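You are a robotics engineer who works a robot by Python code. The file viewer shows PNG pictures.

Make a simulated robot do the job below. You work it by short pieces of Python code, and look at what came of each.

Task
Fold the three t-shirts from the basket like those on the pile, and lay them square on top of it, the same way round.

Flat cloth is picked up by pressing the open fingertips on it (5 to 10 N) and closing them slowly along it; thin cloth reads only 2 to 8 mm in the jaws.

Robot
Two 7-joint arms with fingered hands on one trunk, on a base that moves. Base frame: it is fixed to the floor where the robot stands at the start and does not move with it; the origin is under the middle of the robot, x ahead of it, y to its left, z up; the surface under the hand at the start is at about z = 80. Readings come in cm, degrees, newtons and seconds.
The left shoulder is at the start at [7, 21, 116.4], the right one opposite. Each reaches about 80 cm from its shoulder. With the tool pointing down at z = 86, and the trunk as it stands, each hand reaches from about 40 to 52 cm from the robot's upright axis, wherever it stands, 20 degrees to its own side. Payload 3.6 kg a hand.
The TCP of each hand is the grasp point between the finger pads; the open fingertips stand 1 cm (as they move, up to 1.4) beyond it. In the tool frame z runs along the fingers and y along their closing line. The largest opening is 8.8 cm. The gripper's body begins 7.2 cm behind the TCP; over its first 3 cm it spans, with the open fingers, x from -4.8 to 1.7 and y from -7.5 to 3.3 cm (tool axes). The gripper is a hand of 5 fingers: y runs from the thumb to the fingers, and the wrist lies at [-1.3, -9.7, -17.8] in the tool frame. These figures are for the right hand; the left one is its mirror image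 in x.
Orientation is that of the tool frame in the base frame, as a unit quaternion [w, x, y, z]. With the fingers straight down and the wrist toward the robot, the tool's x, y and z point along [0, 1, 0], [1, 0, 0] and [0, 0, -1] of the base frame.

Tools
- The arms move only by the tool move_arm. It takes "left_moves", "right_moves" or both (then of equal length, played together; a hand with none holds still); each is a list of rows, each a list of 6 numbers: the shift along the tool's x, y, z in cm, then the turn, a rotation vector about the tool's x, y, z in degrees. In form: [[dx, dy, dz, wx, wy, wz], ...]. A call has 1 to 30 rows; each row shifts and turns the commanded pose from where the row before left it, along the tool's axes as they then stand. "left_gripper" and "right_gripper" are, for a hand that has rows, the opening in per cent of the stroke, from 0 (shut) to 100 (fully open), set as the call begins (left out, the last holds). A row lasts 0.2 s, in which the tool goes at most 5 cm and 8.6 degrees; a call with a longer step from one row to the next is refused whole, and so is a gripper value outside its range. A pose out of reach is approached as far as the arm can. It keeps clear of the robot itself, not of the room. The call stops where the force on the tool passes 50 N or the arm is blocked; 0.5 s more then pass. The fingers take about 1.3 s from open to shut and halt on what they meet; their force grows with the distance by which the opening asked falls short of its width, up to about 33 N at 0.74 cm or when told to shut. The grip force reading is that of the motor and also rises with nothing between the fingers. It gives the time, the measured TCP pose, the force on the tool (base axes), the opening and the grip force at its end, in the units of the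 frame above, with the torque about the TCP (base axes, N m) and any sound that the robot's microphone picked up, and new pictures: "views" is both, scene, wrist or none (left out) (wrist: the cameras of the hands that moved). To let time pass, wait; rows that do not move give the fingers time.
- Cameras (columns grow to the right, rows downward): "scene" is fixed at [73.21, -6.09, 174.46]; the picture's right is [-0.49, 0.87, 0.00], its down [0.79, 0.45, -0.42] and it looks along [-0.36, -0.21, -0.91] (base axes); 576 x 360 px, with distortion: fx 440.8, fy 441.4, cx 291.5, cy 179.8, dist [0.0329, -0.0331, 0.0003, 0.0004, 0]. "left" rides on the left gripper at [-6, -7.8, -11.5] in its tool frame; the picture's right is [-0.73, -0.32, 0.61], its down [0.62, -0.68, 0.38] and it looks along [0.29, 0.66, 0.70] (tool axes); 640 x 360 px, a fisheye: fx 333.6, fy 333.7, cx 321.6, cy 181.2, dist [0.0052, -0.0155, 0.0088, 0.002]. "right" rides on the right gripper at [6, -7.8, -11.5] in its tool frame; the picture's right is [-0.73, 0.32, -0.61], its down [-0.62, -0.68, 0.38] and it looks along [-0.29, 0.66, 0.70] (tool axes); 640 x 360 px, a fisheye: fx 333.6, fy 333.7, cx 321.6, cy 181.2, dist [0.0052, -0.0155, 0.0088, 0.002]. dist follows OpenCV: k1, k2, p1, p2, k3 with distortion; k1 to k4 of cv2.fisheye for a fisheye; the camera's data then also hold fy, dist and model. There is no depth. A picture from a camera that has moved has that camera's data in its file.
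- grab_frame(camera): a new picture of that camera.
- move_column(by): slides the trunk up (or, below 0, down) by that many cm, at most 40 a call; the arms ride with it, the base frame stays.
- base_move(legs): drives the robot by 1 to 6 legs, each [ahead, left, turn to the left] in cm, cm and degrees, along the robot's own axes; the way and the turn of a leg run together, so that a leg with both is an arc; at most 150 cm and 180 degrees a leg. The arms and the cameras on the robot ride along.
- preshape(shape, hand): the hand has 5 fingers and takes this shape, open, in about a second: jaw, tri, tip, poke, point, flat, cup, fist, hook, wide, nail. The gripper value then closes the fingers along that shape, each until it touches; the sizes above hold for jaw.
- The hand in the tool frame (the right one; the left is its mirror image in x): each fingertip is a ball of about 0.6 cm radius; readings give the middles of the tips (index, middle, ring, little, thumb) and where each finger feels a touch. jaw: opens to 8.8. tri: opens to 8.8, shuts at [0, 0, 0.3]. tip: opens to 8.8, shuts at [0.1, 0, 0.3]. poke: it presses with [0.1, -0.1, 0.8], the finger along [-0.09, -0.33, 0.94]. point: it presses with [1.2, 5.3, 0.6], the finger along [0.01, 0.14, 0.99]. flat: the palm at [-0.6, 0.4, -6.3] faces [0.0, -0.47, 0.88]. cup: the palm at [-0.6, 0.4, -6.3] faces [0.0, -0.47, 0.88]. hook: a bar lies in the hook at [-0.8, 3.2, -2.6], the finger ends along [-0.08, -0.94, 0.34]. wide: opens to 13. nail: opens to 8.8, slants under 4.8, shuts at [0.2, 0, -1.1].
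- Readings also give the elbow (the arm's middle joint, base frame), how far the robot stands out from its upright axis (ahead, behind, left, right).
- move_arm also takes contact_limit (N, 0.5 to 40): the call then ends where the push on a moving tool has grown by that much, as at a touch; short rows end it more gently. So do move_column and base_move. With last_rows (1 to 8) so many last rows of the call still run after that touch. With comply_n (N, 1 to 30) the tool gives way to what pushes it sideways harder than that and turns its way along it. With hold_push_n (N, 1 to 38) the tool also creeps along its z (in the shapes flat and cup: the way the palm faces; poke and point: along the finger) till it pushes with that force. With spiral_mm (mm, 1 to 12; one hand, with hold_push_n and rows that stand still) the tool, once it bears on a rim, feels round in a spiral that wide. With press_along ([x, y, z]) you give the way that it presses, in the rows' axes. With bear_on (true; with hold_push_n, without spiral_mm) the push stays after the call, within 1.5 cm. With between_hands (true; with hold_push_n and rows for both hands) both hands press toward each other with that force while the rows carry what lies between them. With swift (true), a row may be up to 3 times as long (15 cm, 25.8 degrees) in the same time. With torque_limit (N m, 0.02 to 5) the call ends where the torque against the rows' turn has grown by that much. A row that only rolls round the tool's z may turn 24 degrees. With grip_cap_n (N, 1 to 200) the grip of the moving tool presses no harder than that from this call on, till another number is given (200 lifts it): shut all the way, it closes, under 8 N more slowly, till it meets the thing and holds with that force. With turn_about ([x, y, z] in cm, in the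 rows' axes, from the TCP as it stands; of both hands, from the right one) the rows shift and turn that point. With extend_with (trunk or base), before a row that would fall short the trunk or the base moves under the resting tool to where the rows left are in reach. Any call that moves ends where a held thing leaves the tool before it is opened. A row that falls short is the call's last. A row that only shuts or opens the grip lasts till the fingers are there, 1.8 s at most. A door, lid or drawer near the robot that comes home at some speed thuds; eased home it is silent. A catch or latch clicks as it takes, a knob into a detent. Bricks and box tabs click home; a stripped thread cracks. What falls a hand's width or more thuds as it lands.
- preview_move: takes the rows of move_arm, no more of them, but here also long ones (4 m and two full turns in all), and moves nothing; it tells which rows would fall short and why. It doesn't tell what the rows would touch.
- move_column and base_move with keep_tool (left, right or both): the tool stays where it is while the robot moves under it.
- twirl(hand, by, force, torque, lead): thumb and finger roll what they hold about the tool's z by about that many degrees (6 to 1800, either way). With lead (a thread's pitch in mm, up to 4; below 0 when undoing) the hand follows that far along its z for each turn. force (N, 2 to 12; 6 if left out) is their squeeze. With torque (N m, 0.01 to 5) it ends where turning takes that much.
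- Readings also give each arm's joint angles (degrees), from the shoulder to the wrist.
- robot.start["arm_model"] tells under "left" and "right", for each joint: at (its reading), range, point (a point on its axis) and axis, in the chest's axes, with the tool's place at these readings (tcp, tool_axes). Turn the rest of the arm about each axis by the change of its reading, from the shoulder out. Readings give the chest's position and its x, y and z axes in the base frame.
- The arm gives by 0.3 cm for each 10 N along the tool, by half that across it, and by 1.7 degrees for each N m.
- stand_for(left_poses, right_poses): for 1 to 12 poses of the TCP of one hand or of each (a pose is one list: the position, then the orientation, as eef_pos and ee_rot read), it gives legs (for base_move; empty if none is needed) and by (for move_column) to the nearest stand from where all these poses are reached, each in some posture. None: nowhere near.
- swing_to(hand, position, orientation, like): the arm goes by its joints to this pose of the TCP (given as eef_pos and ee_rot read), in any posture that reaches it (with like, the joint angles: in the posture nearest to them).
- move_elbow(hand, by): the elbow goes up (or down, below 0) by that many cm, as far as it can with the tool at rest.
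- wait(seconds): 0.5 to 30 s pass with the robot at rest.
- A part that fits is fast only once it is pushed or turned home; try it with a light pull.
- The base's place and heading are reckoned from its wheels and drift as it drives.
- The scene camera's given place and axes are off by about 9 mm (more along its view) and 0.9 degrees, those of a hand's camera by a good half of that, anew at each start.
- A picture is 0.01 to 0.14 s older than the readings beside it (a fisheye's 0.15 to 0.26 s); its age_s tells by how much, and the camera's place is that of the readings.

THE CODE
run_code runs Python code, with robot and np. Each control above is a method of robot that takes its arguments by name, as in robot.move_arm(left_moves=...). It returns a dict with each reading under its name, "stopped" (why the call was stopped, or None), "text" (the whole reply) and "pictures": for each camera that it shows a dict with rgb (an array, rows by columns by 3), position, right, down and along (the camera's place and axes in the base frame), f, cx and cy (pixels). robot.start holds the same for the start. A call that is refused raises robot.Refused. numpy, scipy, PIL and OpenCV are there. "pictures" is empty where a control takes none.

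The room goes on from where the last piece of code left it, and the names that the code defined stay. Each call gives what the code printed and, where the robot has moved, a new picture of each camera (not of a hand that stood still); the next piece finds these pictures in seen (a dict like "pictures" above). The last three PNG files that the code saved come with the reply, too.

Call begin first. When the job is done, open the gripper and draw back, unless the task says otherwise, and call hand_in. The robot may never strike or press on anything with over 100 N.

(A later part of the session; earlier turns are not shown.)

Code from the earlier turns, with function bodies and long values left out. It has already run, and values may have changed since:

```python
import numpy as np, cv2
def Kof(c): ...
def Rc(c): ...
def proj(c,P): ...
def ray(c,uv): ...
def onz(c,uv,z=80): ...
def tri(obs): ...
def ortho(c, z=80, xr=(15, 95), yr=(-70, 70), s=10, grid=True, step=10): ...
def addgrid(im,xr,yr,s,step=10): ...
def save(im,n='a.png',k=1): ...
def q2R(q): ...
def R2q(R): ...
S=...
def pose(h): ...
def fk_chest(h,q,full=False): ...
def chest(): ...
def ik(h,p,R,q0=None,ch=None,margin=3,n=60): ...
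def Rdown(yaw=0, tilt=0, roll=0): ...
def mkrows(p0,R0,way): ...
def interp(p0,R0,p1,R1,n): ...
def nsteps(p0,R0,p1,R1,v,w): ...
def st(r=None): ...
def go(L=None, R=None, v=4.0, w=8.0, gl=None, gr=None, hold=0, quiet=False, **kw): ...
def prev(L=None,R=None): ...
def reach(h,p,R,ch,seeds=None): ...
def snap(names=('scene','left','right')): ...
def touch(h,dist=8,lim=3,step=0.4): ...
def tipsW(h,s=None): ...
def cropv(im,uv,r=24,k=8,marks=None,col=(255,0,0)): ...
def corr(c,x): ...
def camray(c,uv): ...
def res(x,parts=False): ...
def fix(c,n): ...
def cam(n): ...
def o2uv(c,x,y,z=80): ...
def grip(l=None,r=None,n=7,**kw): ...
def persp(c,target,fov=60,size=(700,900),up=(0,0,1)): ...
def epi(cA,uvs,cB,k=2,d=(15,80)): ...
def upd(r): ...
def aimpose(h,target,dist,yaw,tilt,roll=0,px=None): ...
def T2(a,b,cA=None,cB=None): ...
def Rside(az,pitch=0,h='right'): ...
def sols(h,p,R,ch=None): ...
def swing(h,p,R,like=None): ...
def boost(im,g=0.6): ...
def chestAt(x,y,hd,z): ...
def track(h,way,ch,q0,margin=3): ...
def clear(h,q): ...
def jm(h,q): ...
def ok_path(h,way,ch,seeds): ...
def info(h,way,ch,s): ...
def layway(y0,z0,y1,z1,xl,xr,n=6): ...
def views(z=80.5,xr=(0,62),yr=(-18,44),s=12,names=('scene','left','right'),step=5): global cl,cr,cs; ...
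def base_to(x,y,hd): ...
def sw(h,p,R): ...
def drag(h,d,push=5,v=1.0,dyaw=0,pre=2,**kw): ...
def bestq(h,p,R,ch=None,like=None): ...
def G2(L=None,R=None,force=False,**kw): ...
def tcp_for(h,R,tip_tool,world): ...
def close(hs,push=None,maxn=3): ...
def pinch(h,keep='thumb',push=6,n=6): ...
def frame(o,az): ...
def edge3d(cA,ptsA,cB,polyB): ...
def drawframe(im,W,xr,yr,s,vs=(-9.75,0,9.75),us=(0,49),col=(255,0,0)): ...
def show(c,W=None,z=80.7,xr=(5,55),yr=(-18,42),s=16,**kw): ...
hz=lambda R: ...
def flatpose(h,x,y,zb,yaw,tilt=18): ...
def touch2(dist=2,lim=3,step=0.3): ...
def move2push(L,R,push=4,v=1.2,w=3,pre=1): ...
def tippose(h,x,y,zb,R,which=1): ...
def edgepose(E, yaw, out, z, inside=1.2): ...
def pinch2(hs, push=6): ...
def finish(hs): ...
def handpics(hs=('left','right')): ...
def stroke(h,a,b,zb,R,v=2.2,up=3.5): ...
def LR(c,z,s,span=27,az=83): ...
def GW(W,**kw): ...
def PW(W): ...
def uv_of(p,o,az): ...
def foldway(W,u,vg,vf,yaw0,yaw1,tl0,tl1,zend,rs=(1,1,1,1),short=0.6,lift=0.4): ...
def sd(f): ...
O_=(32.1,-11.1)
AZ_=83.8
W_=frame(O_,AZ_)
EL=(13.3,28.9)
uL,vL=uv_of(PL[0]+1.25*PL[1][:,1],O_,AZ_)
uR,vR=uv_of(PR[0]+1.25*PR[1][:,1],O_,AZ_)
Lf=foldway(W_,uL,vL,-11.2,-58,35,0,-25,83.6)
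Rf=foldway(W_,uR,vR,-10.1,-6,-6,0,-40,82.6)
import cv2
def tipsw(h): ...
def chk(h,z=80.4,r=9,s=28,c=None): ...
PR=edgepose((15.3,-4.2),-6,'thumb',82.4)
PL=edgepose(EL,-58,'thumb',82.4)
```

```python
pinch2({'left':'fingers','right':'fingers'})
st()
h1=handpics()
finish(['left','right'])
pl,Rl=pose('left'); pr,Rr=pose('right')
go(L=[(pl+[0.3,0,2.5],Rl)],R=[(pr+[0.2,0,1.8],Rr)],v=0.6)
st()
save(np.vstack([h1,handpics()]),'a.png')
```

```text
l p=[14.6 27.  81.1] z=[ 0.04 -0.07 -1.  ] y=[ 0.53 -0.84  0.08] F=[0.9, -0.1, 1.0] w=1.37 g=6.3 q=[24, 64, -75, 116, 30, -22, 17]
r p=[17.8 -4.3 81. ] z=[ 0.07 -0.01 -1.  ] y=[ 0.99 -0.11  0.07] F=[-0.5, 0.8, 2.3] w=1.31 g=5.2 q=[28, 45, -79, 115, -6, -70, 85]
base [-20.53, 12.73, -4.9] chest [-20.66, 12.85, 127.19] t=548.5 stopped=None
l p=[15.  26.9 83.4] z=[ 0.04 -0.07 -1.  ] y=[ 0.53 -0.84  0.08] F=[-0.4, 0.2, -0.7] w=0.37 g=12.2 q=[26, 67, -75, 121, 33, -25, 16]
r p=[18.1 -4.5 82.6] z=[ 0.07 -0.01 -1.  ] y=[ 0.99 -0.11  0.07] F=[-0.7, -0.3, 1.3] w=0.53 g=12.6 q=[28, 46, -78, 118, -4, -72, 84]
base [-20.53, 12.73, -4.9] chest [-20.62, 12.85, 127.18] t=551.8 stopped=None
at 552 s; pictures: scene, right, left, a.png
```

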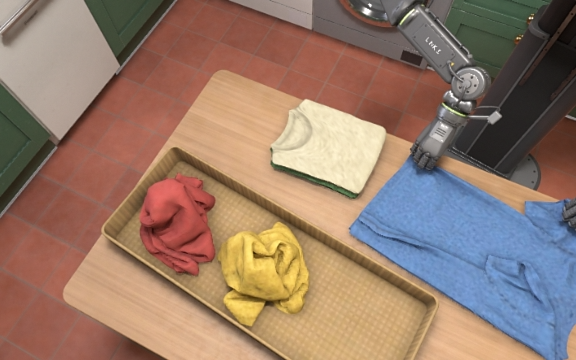

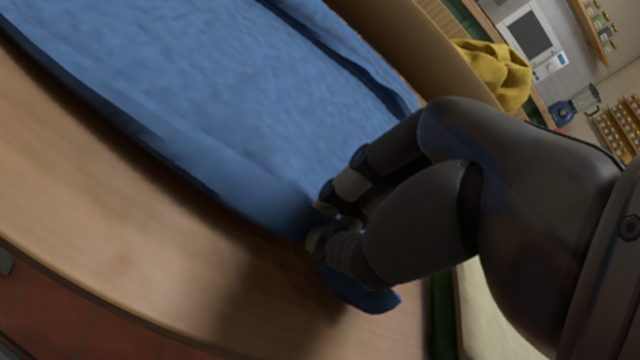

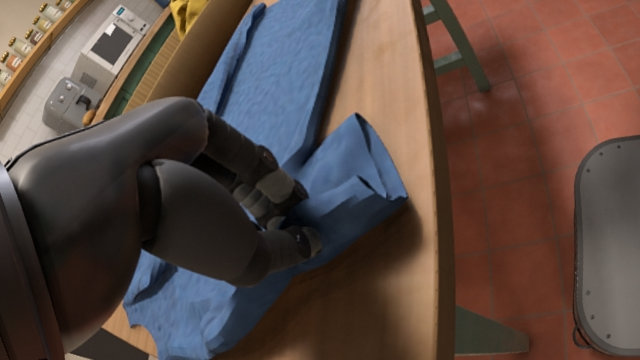

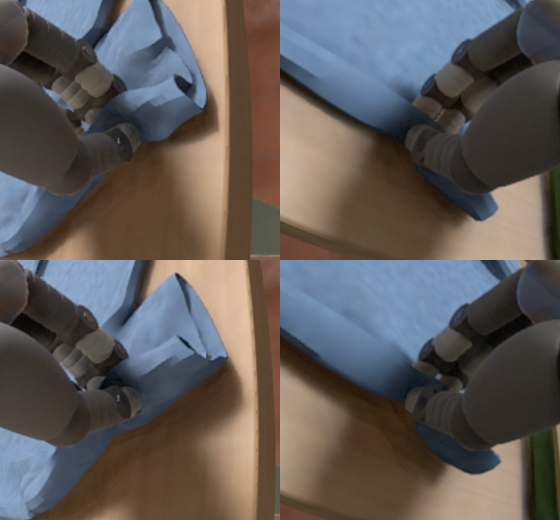

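```python
G2(L=Lf[:4],R=Rf[:4],v=2.2,w=7)
st()
save(show(cam('scene'),W_),'a.png')
```

```text
l p=[33.8 24.9 84.8] z=[-0.31 -0.2  -0.93] y=[ 0.79  0.49 -0.37] F=[-0.2, 0.2, 0.0] w=0.37 g=12.0 q=[58, 34, -82, 82, 49, -76, 90]
r p=[26.2 -5.5 83.6] z=[-0.56  0.05 -0.83] y=[ 0.82 -0.09 -0.56] F=[-0.2, -0.2, 0.6] w=0.54 g=11.8 q=[59, 32, -86, 81, 64, -72, 52]
base [-20.53, 12.73, -4.9] chest [-20.37, 12.69, 127.22] t=555.3 stopped=None
at 556 s; pictures: scene, right, left, a.png
```

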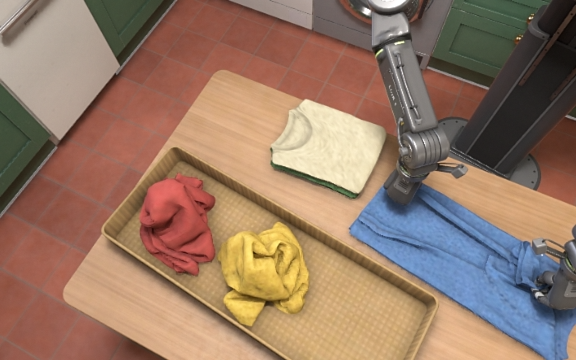

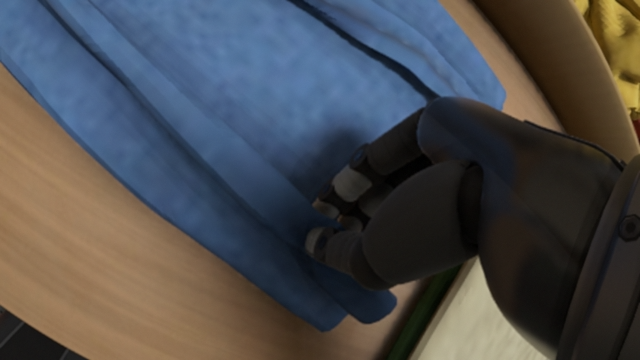

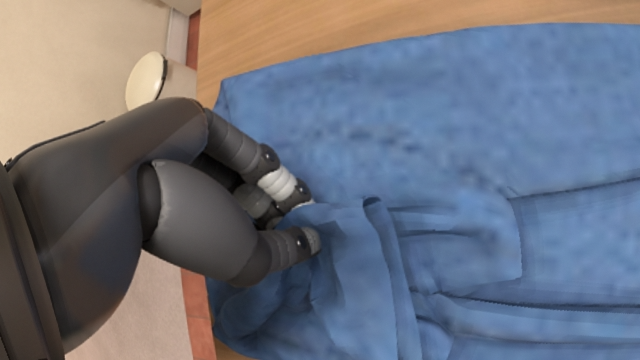

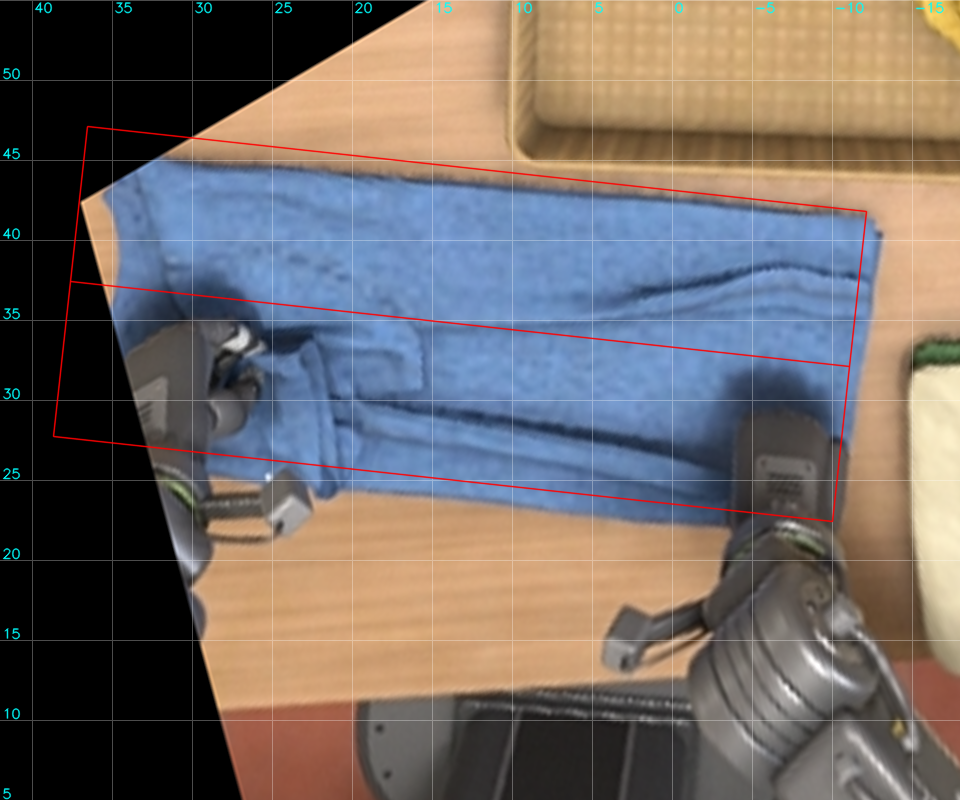

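```python
pl,Rl=pose('left'); pr,Rr=pose('right')
G2(L=[(Lf[4][0]+[1.6,-0.2,1.6],Lf[4][1])],R=[(Rf[4][0]+[0.6,0,0],Rf[4][1])],v=1.2,w=6)
st()
cs=cam('scene'); cl=cam('left')
save(show(cs,W_),'a.png')
save(boost(persp(cs,(30,24,82),fov=16,size=(700,900),up=(1,0,0))),'b.png')
save(cl['rgb'],'c.png',2)
```

```text
l p=[36.2 24.2 85.2] z=[-0.34 -0.24 -0.91] y=[ 0.75  0.52 -0.42] F=[0.5, -0.6, 0.1] w=0.37 g=12.1 q=[62, 31, -84, 73, 56, -74, 88]
r p=[27.3 -5.6 82.4] z=[-0.63  0.07 -0.77] y=[ 0.76 -0.09 -0.64] F=[0.4, -0.2, -0.1] w=0.54 g=11.8 q=[61, 28, -89, 69, 72, -71, 46]
base [-20.53, 12.73, -4.9] chest [-20.37, 12.68, 127.22] t=556.8 stopped=None
Traceback (most recent call last):
  File "code134", line 6, in <module>
    save(boost(persp(cs,(30,24,82),fov=16,size=(700,900),up=(1,0,0))),'b.png')
         ~~~~~^^^^^^^^^^^^^^^^^^^^^^^^^^^^^^^^^^^^^^^^^^^^^^^^^^^^^^^
  File "code36", line 5, in boost
    def boost(im,g=0.6): return (255*(im/255.)**g).astype(np.uint8)
                                      ~~^~~~~
TypeError: unsupported operand type(s) for /: 'dict' and 'float'
at 557 s; pictures: scene, right, left, a.png
```

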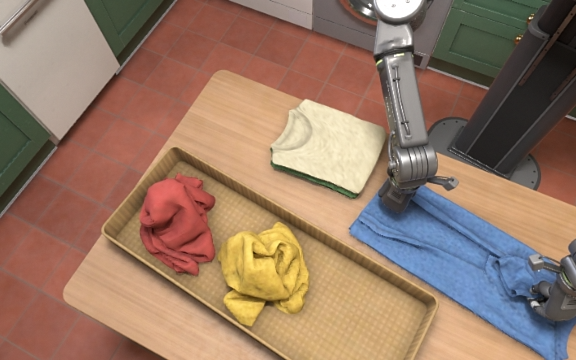

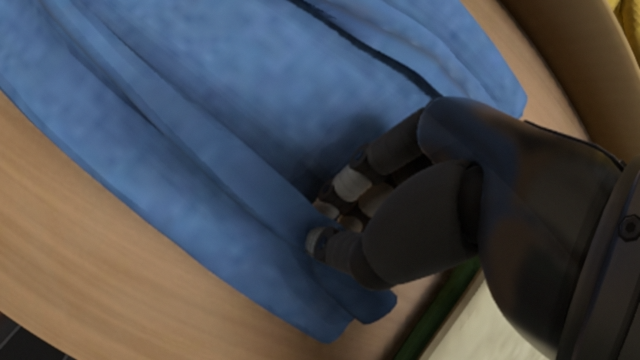

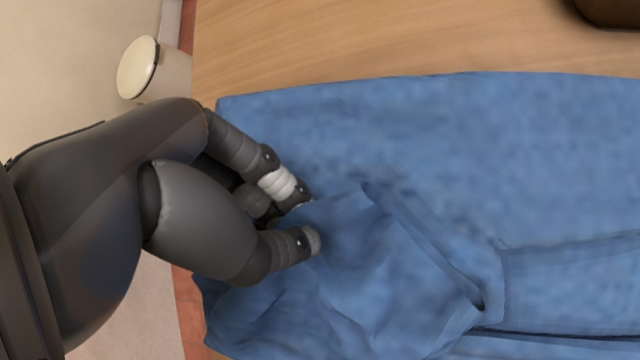

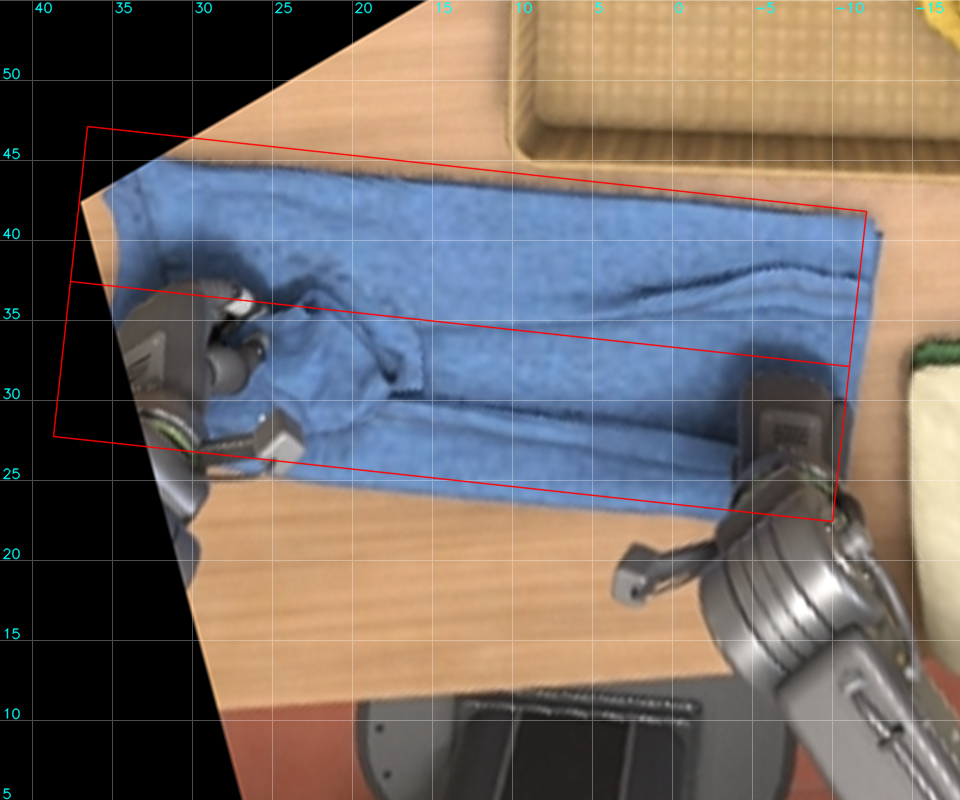

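```python
pl,Rl=pose('left'); pr,Rr=pose('right')
G2(L=[(pl+[0.9,0,-1.6],Rl)],v=1.0)
grip(l=30,r=30,n=4)
pl,Rl=pose('left'); pr,Rr=pose('right')
def hd(R):
    d=-R[:,2].copy(); d[2]=0; return d/np.linalg.norm(d)
G2(L=[(pl+hd(Rl)*3+[0,0,1.2],Rl)],R=[(pr+hd(Rr)*3+[0,0,1.0],Rr)],v=1.5)
upd(robot.move_column(by=10))
st()
save(show(cam('scene'),W_),'a.png')
```

```text
l p=[39.5 26.3 94.7] z=[-0.34 -0.24 -0.91] y=[ 0.75  0.52 -0.42] F=[-0.2, 0.2, -0.4] w=2.67 g=0.0 q=[63, 28, -84, 62, 59, -70, 80]
r p=[30.2 -5.9 93.5] z=[-0.64  0.07 -0.77] y=[ 0.76 -0.08 -0.64] F=[0.1, 0.1, -0.1] w=2.53 g=0.1 q=[64, 23, -88, 60, 75, -72, 40]
base [-20.53, 12.73, -4.9] chest [-20.37, 12.88, 137.1] t=562.3 stopped=None
at 562 s; pictures: scene, right, left, a.png
```

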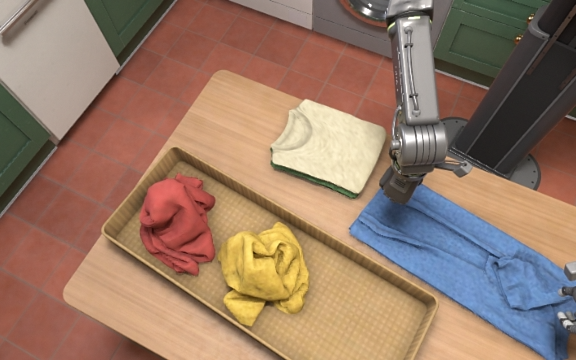

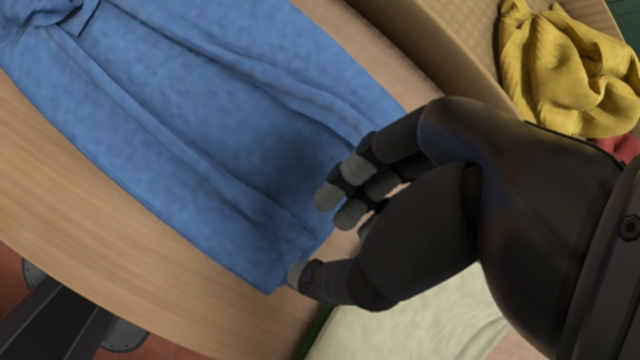

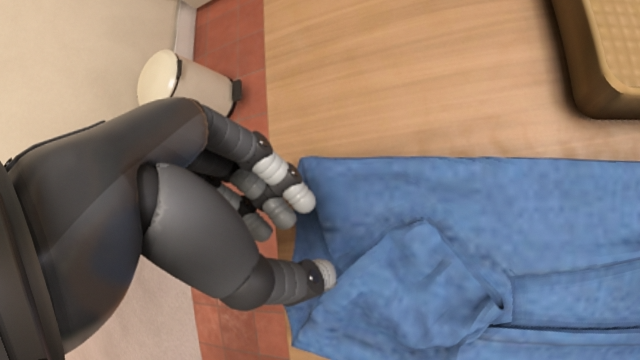

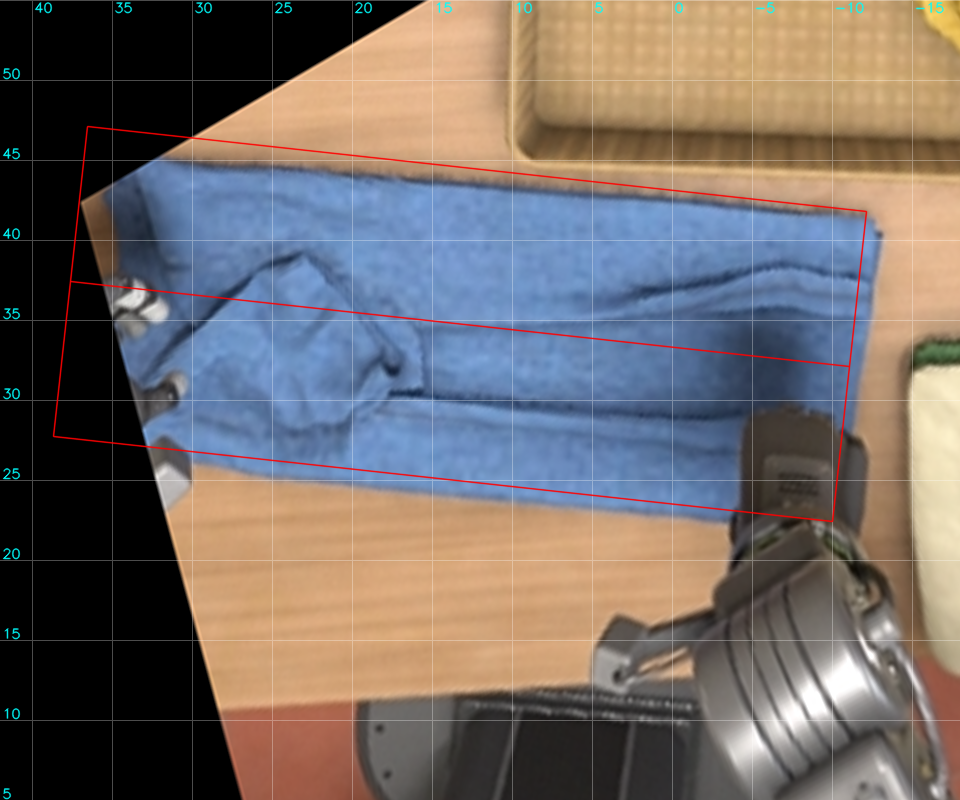

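```python
sw('left',np.array([26,36,104.]),Rdown(-30,5))
sw('right',np.array([24,-18,104.]),Rdown(30,10))
base_to(-19,-22,-5)
st()
for yaw,tilt,d in [(80,25,30),(70,25,30),(60,25,30),(80,15,30)]:
    p,R=aimpose('right',(26,-36,82),d,yaw,tilt)
    print(yaw,tilt,np.round(p,1),bestq('right',p,R))
```

```text
l p=[ 27.4   2.  103.9] z=[ 0.07 -0.05 -1.  ] y=[ 0.86 -0.49  0.09] F=[-0.3, -0.5, -0.5] w=2.67 g=0.0 q=[40, 78, -68, 122, 42, -34, 36]
r p=[ 25.4 -51.8 104.1] z=[ 0.15  0.08 -0.99] y=[0.85 0.49 0.17] F=[0.1, 0.3, 0.8] w=2.51 g=0.0 q=[56, 76, -85, 113, 60, -21, 14]
base [-19.21, -21.82, -5.2] chest [-18.98, -21.27, 137.32] t=569.3 stopped=None
80 25 [ 29.3 -48.8  93.3] [  69.83174861   36.70444333 -133.20038719   46.7396072    17.92019761
   65.12785887   44.68280542]
70 25 [ 27.  -49.2  93.3] [  71.93339733   46.91961942 -131.44855481   65.12842531   21.57744498
   50.08977576   40.66729411]
60 25 [ 24.7 -49.2  93.3] [  60.68987511   58.48801595 -112.12042347   79.06016678   12.85468215
   35.08155017   43.56336772]
80 15 [ 29.7 -46.7  95.3] [  82.27438999   37.99630725 -140.03152603   64.32356051   12.58443382
   48.17211654   51.11535424]
at 569 s; pictures: scene, right, left
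```

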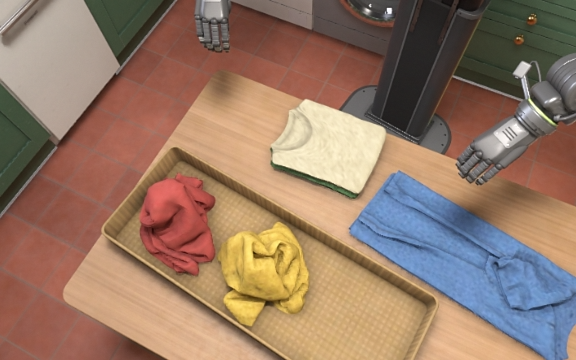

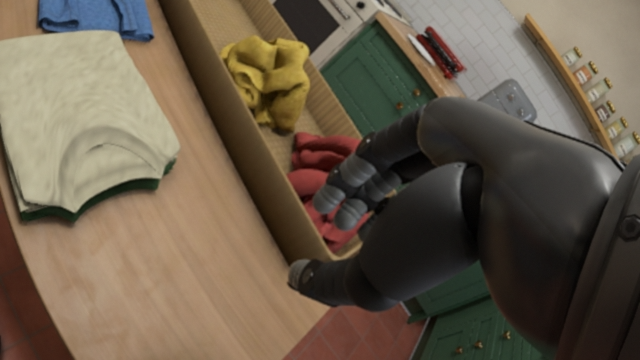

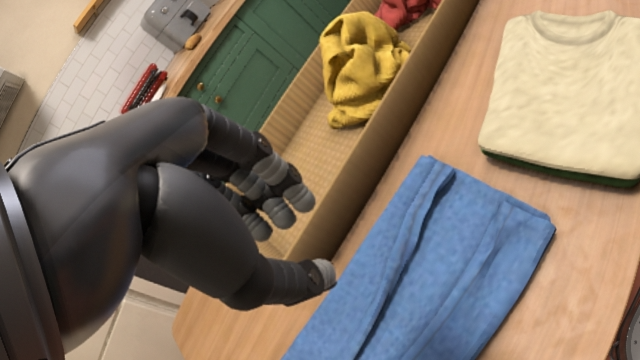

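```python
upd(robot.move_column(by=-10))
p=np.array([30,-48,87.5]); R=Rdown(60,45)
print(prev(R=[(p+[0,0,4],R),(p,R)]).split('fingertips')[0])
G2(R=[(p+[0,0,4],R),(p,R)])
st()
cr=cam('right')
pp=persp(cr,(25.5,-37,82),fov=70,size=(700,1100))
print(pp.keys() if isinstance(pp,dict) else type(pp))
save(boost(pp['rgb'],0.8),'a.png')
```

```text
every row is in reach
right 
l p=[27.4  1.8 94.1] z=[ 0.08 -0.05 -1.  ] y=[ 0.86 -0.5   0.09] F=[0.1, 1.0, -1.3] w=2.67 g=0.0 q=[40, 78, -68, 122, 42, -34, 36]
r p=[ 30.1 -48.2  87.3] z=[ 0.36  0.61 -0.7 ] y=[0.35 0.61 0.71] F=[-0.9, -0.1, 1.2] w=2.51 g=0.0 q=[20, 40, -32, 62, 141, -61, -110]
base [-19.21, -21.82, -5.3] chest [-19.07, -21.49, 127.46] t=573.3 stopped=None
dict_keys(['position', 'right', 'down', 'along', 'f', 'fy', 'cx', 'cy', 'dist', 'model', 'rgb'])
at 573 s; pictures: scene, right, left, a.png
```

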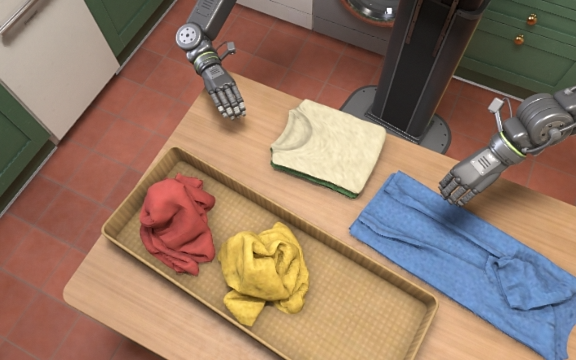

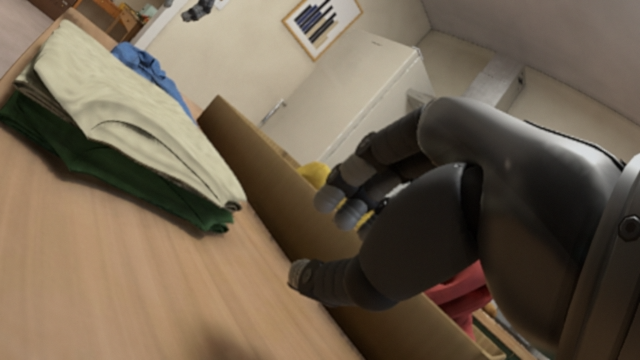

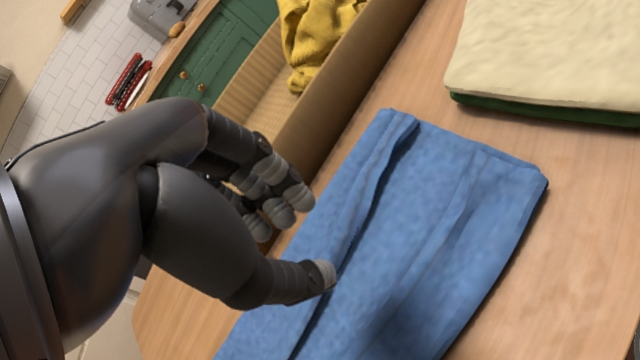

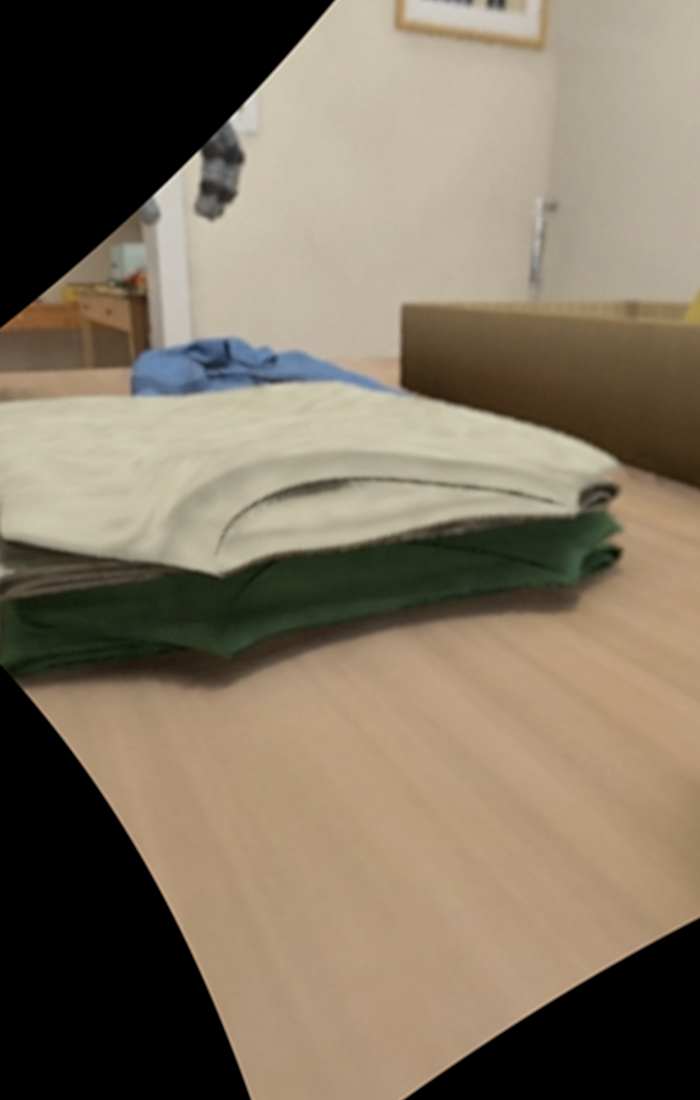

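```python
p,R=pose('right')
G2(R=[(p+[-2,0,14],Rdown(40,20))])
cs=cam('scene'); cl=cam('left')
save(ortho(cs,83.0,xr=(8,48),yr=(-46,-6),s=22,step=2),'a.png')
save(ortho(cl,80.7,xr=(16,48),yr=(-18,8),s=28,step=2),'b.png')
save(ortho(cs,80.7,xr=(16,48),yr=(-18,8),s=28,step=2),'c.png')
print(S['stands out'])
```

```text
[54.3, 26.7, 57.4, 56.9]
at 575 s; pictures: scene, right, a.png, b.png, c.png
```

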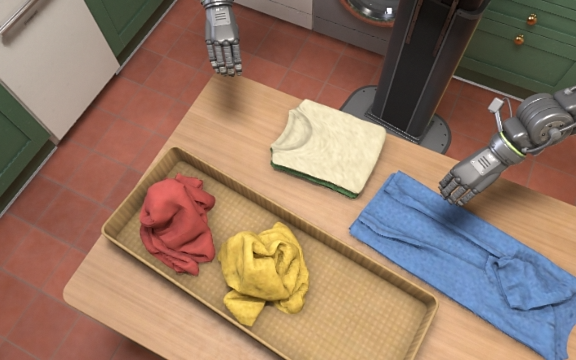

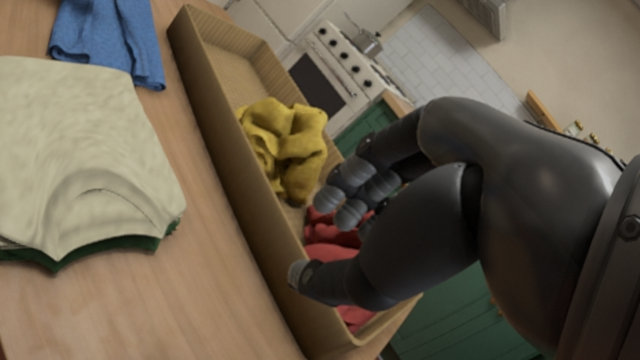

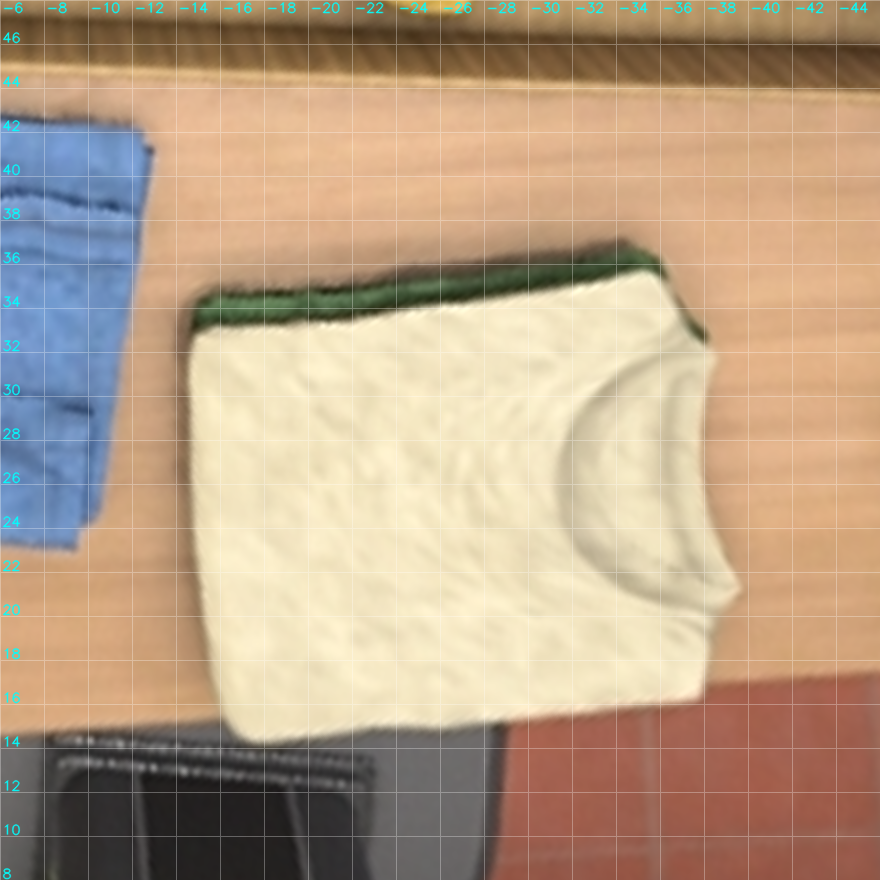

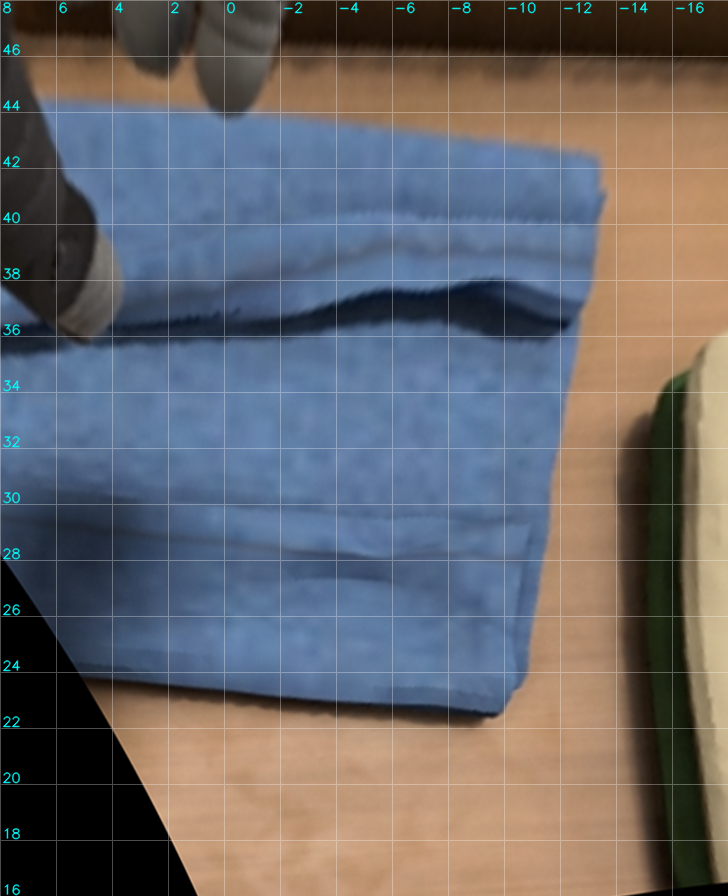

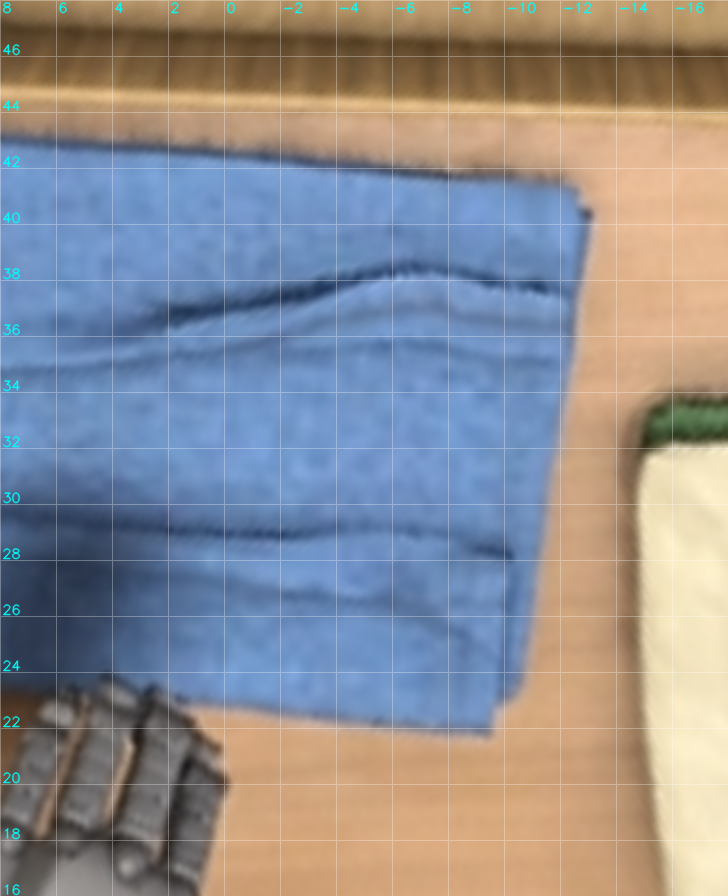

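```python
upd(robot.move_column(by=6))
sw('right',np.array([24,-42,104.]),Rdown(0,5))
base_to(-21,10,-5)
upd(robot.preshape(shape='flat',hand='left'))
st()
print(S['left_fingertips'])
p,R=flatpose('left',36.5,24.5,92,-6,21)
sw('left',p,R)
st(); print(np.round(tipsw('left'),1))
cl=cam('left'); save(show(cam('scene'),W_),'a.png')
```

```text
l p=[ 25.6  33.9 100. ] z=[ 0.08 -0.05 -1.  ] y=[ 0.87 -0.49  0.09] F=[0.6, 0.5, -0.4] w=8.06 g=0.1 q=[40, 78, -68, 122, 42, -34, 36]
r p=[ 22.3  -9.8 104.1] z=[ 0.08  0.   -1.  ] y=[1.   0.   0.08] F=[0.2, 0.7, 0.3] w=2.51 g=0.1 q=[55, 59, -78, 133, 24, -74, 74]
base [-20.96, 10.61, -4.9] chest [-20.73, 10.62, 133.24] t=581.9 stopped=None
[[-0.85, 7.7, -1.57], [1.0, 8.6, -1.37], [2.7, 7.84, -1.59], [4.63, 5.97, -2.63], [-3.92, 4.53, -3.85]]
l p=[29.6 24.1 88.3] z=[ 0.35 -0.04 -0.93] y=[ 0.93 -0.1   0.36] F=[0.1, 0.3, 0.1] w=0.02 g=0.1 q=[11, 40, -51, 104, -22, -48, 74]
r p=[ 22.3  -9.9 104.1] z=[ 0.08  0.   -1.  ] y=[1.   0.   0.08] F=[0.7, -0.1, -0.9] w=2.51 g=0.1 q=[55, 59, -78, 132, 24, -74, 74]
base [-20.96, 10.61, -4.9] chest [-20.74, 10.54, 133.28] t=584.3 stopped=None
[[36.3 22.4 93.1]
 [37.4 24.2 93. ]
 [36.7 26.1 93.1]
 [35.  28.2 93.4]
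 [32.2 20.4 93.8]]
at 584 s; pictures: scene, right, left, a.png
```

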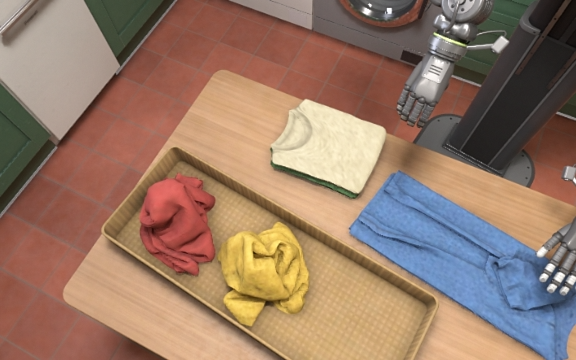

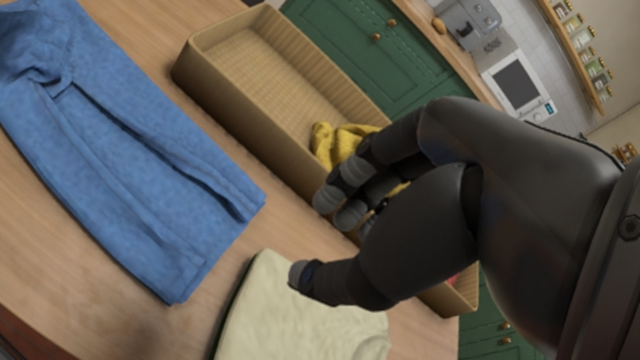

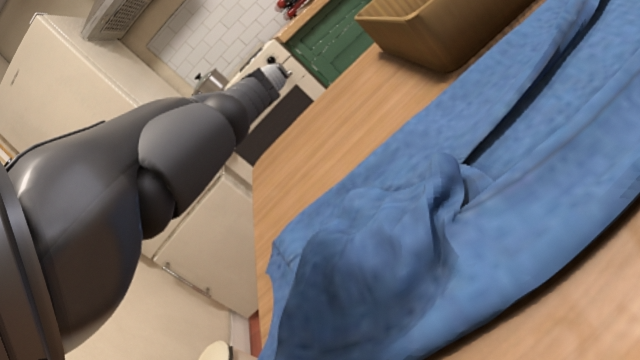

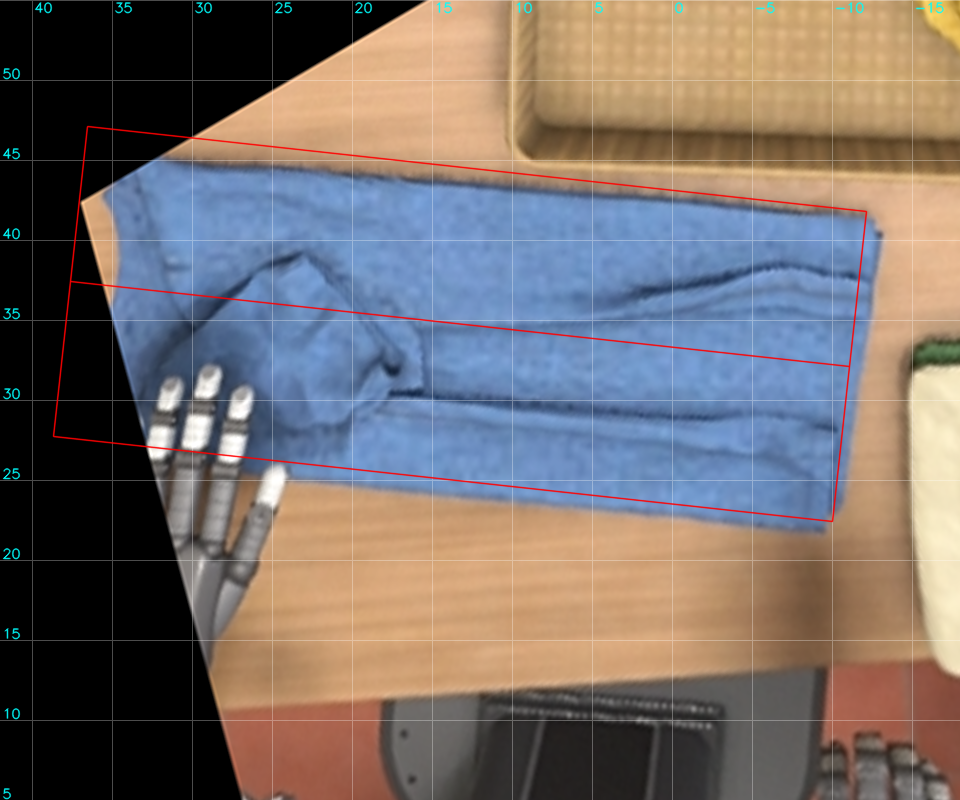

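```python
def pat(h,x,y,yaw,ztop,zlow,tilt=21,lim=5,up=None):
    p,R=flatpose(h,x,y,ztop,yaw,tilt); p[2]-=0.4
    G2(**{h[0].upper():[(p,R)]})
    touch(h,dist=ztop-zlow,lim=lim,step=0.5)
    zz=tipsw(h)[:,2].min()-0.6; F=S[h+'_contact_force']
    p2,R2=pose(h); p2[2]=p[2] if up is None else p2[2]+up
    go(**{h[0].upper():[(p2,R)]},v=2)
    print('pat',x,y,'bottom z',round(zz,2),F)
upd(robot.move_column(by=-7))
pat('left',36,23,-6,85.3,81.2)
save(show(cam('scene'),W_),'a.png')
```

```text
pat 36 23 bottom z 81.15 [0.6, 0.1, -0.2]
at 590 s; pictures: scene, right, left, a.png
```

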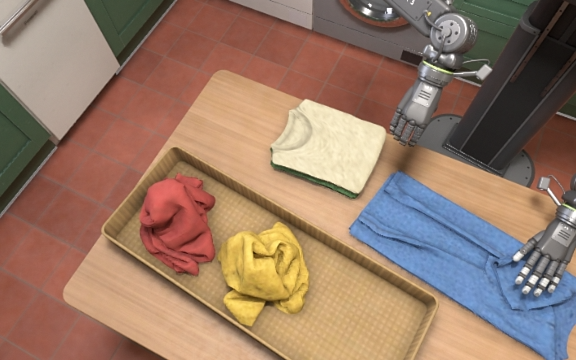

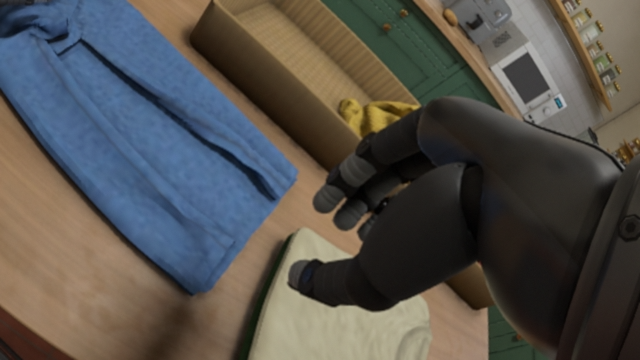

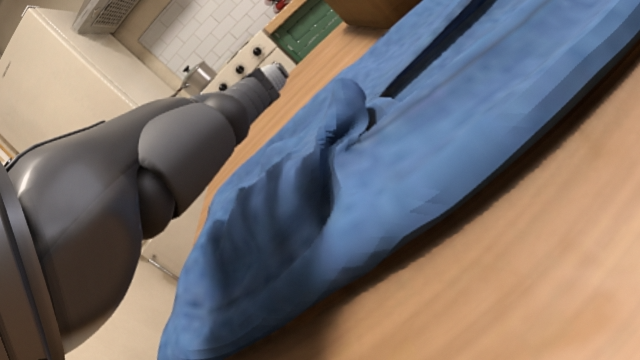

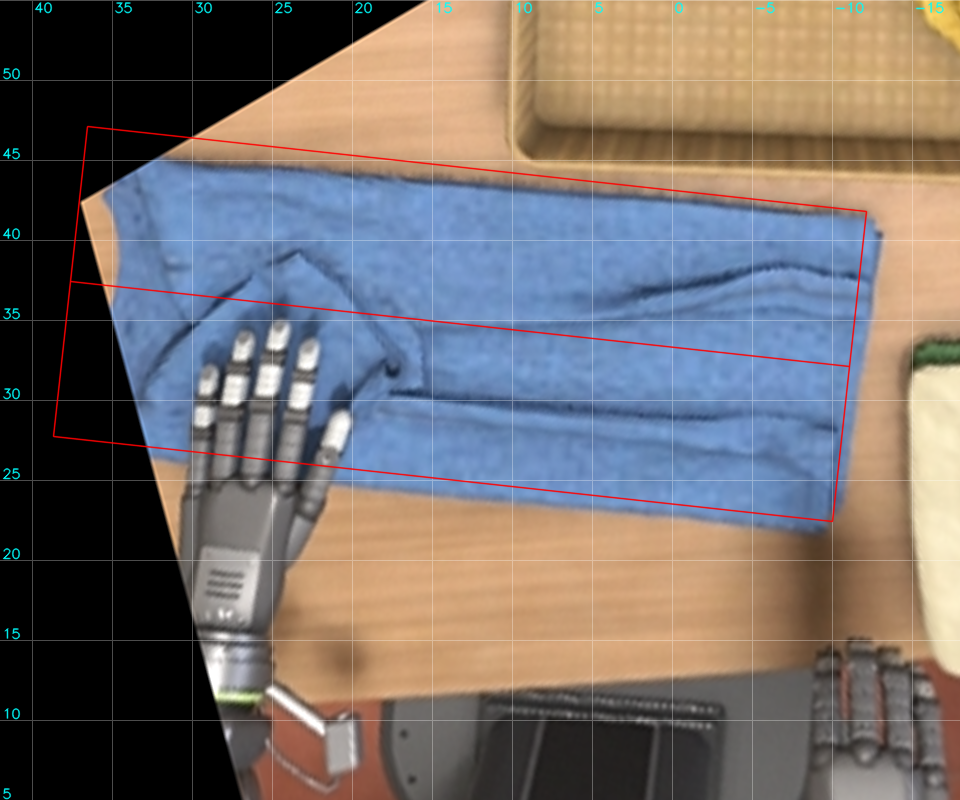

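```python
pat('left',33.5,19,-6,85,80.7)
pat('left',32,24,-6,85,80.7)
p,R=pose('left')
G2(L=[(p+[-6,3,3],R)])
save(show(cam('scene'),W_),'a.png')
pp=persp(cam('left'),(33,22,81.5),fov=70,size=(1000,600)); save(pp['rgb'],'b.png')
```

```text
pat 33.5 19 bottom z 80.57 [0.7, 0.5, 2.3]
pat 32 24 bottom z 80.64 [-1.8, 0.6, 3.1]
at 600 s; pictures: scene, left, a.png, b.png
```

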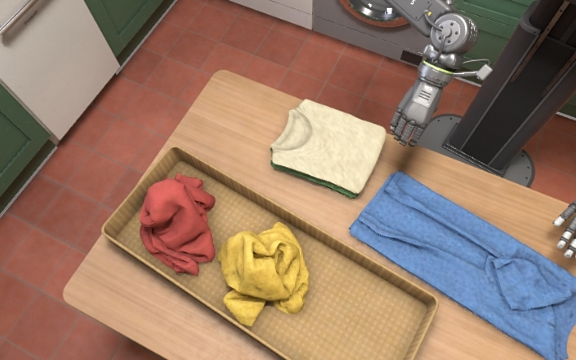

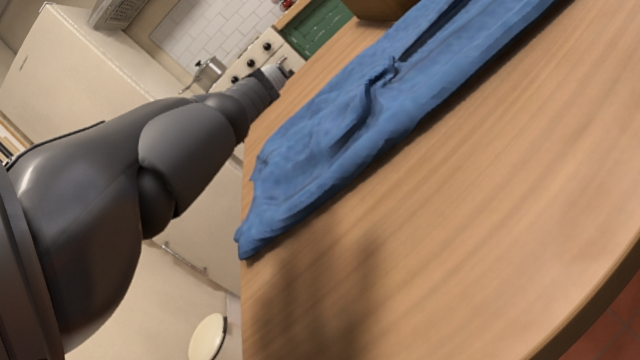

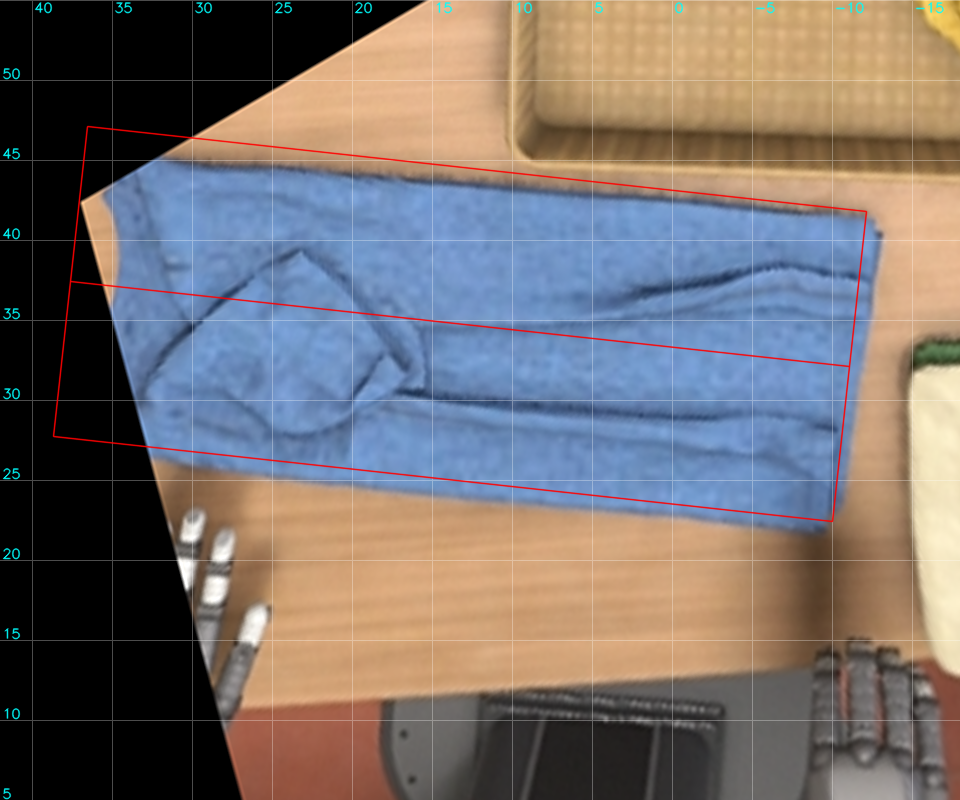

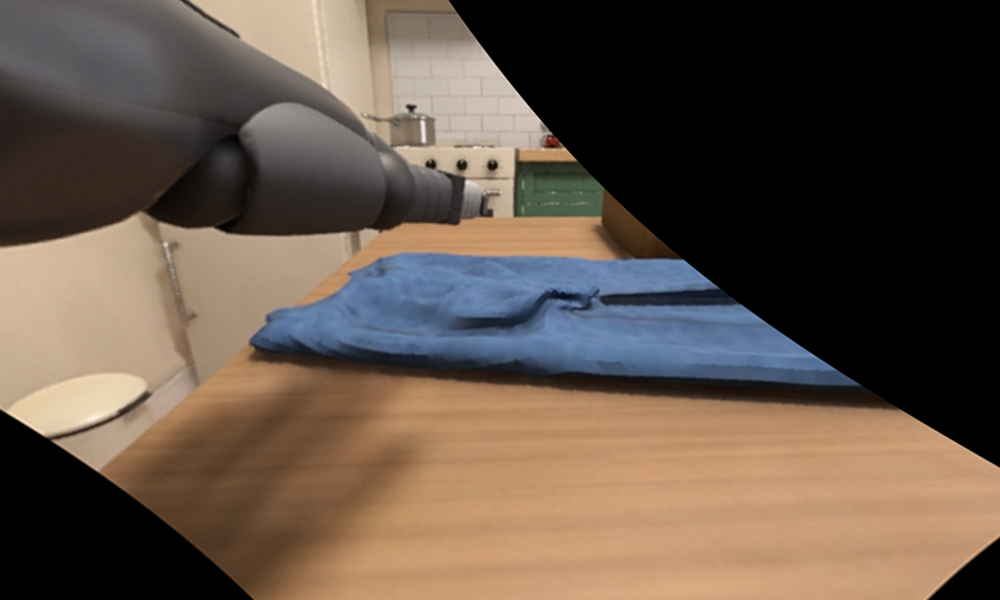

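```python
p,R=pose('left'); G2(L=[(p+[0,0,6],R)])
upd(robot.preshape(shape='jaw',hand='left'))
grip(l=0,r=0,n=3,grip_cap_n=8)
Wa=frame((31.85,-11.65),84.7); Wb=frame((23.7,-10.6),95)
La=(Wa(40,-5,84),Rdown(-25,0)); Ra=(Wa(6,-6.5,84),Rdown(0,0))
Lb=(Wb(40,-5,81.4),Rdown(-14.7,0)); Rb=(Wb(6,-6.5,81.3),Rdown(10.3,0))
print([np.round(x[0],1) for x in (La,Ra,Lb,Rb)])
sw('left',La[0]+[0,0,6],La[1]); sw('right',Ra[0]+[0,0,6],Ra[1])
print(prev(L=[La,Lb],R=[Ra,Rb]).split('fingertips')[0]); st()
```

```text
[array([30.6, 28.6, 84. ]), array([25.9, -5.1, 84. ]), array([15.2, 28.8, 81.4]), array([16.7, -5.2, 81.3])]
every row is in reach
left 
l p=[30.5 28.6 90. ] z=[ 0.    0.01 -1.  ] y=[ 0.91 -0.42 -0.  ] F=[-0.6, -0.3, -0.1] w=0.00 g=7.9 q=[52, 61, -79, 110, 40, -46, 43]
r p=[25.7 -5.1 90. ] z=[ 0. -0. -1.] y=[1. 0. 0.] F=[0.2, -0.2, 1.3] w=0.00 g=7.9 q=[50, 44, -79, 115, 22, -72, 72]
base [-20.96, 10.61, -4.9] chest [-20.81, 10.53, 126.25] t=610.8 stopped=None
at 611 s; pictures: scene, right, left
```

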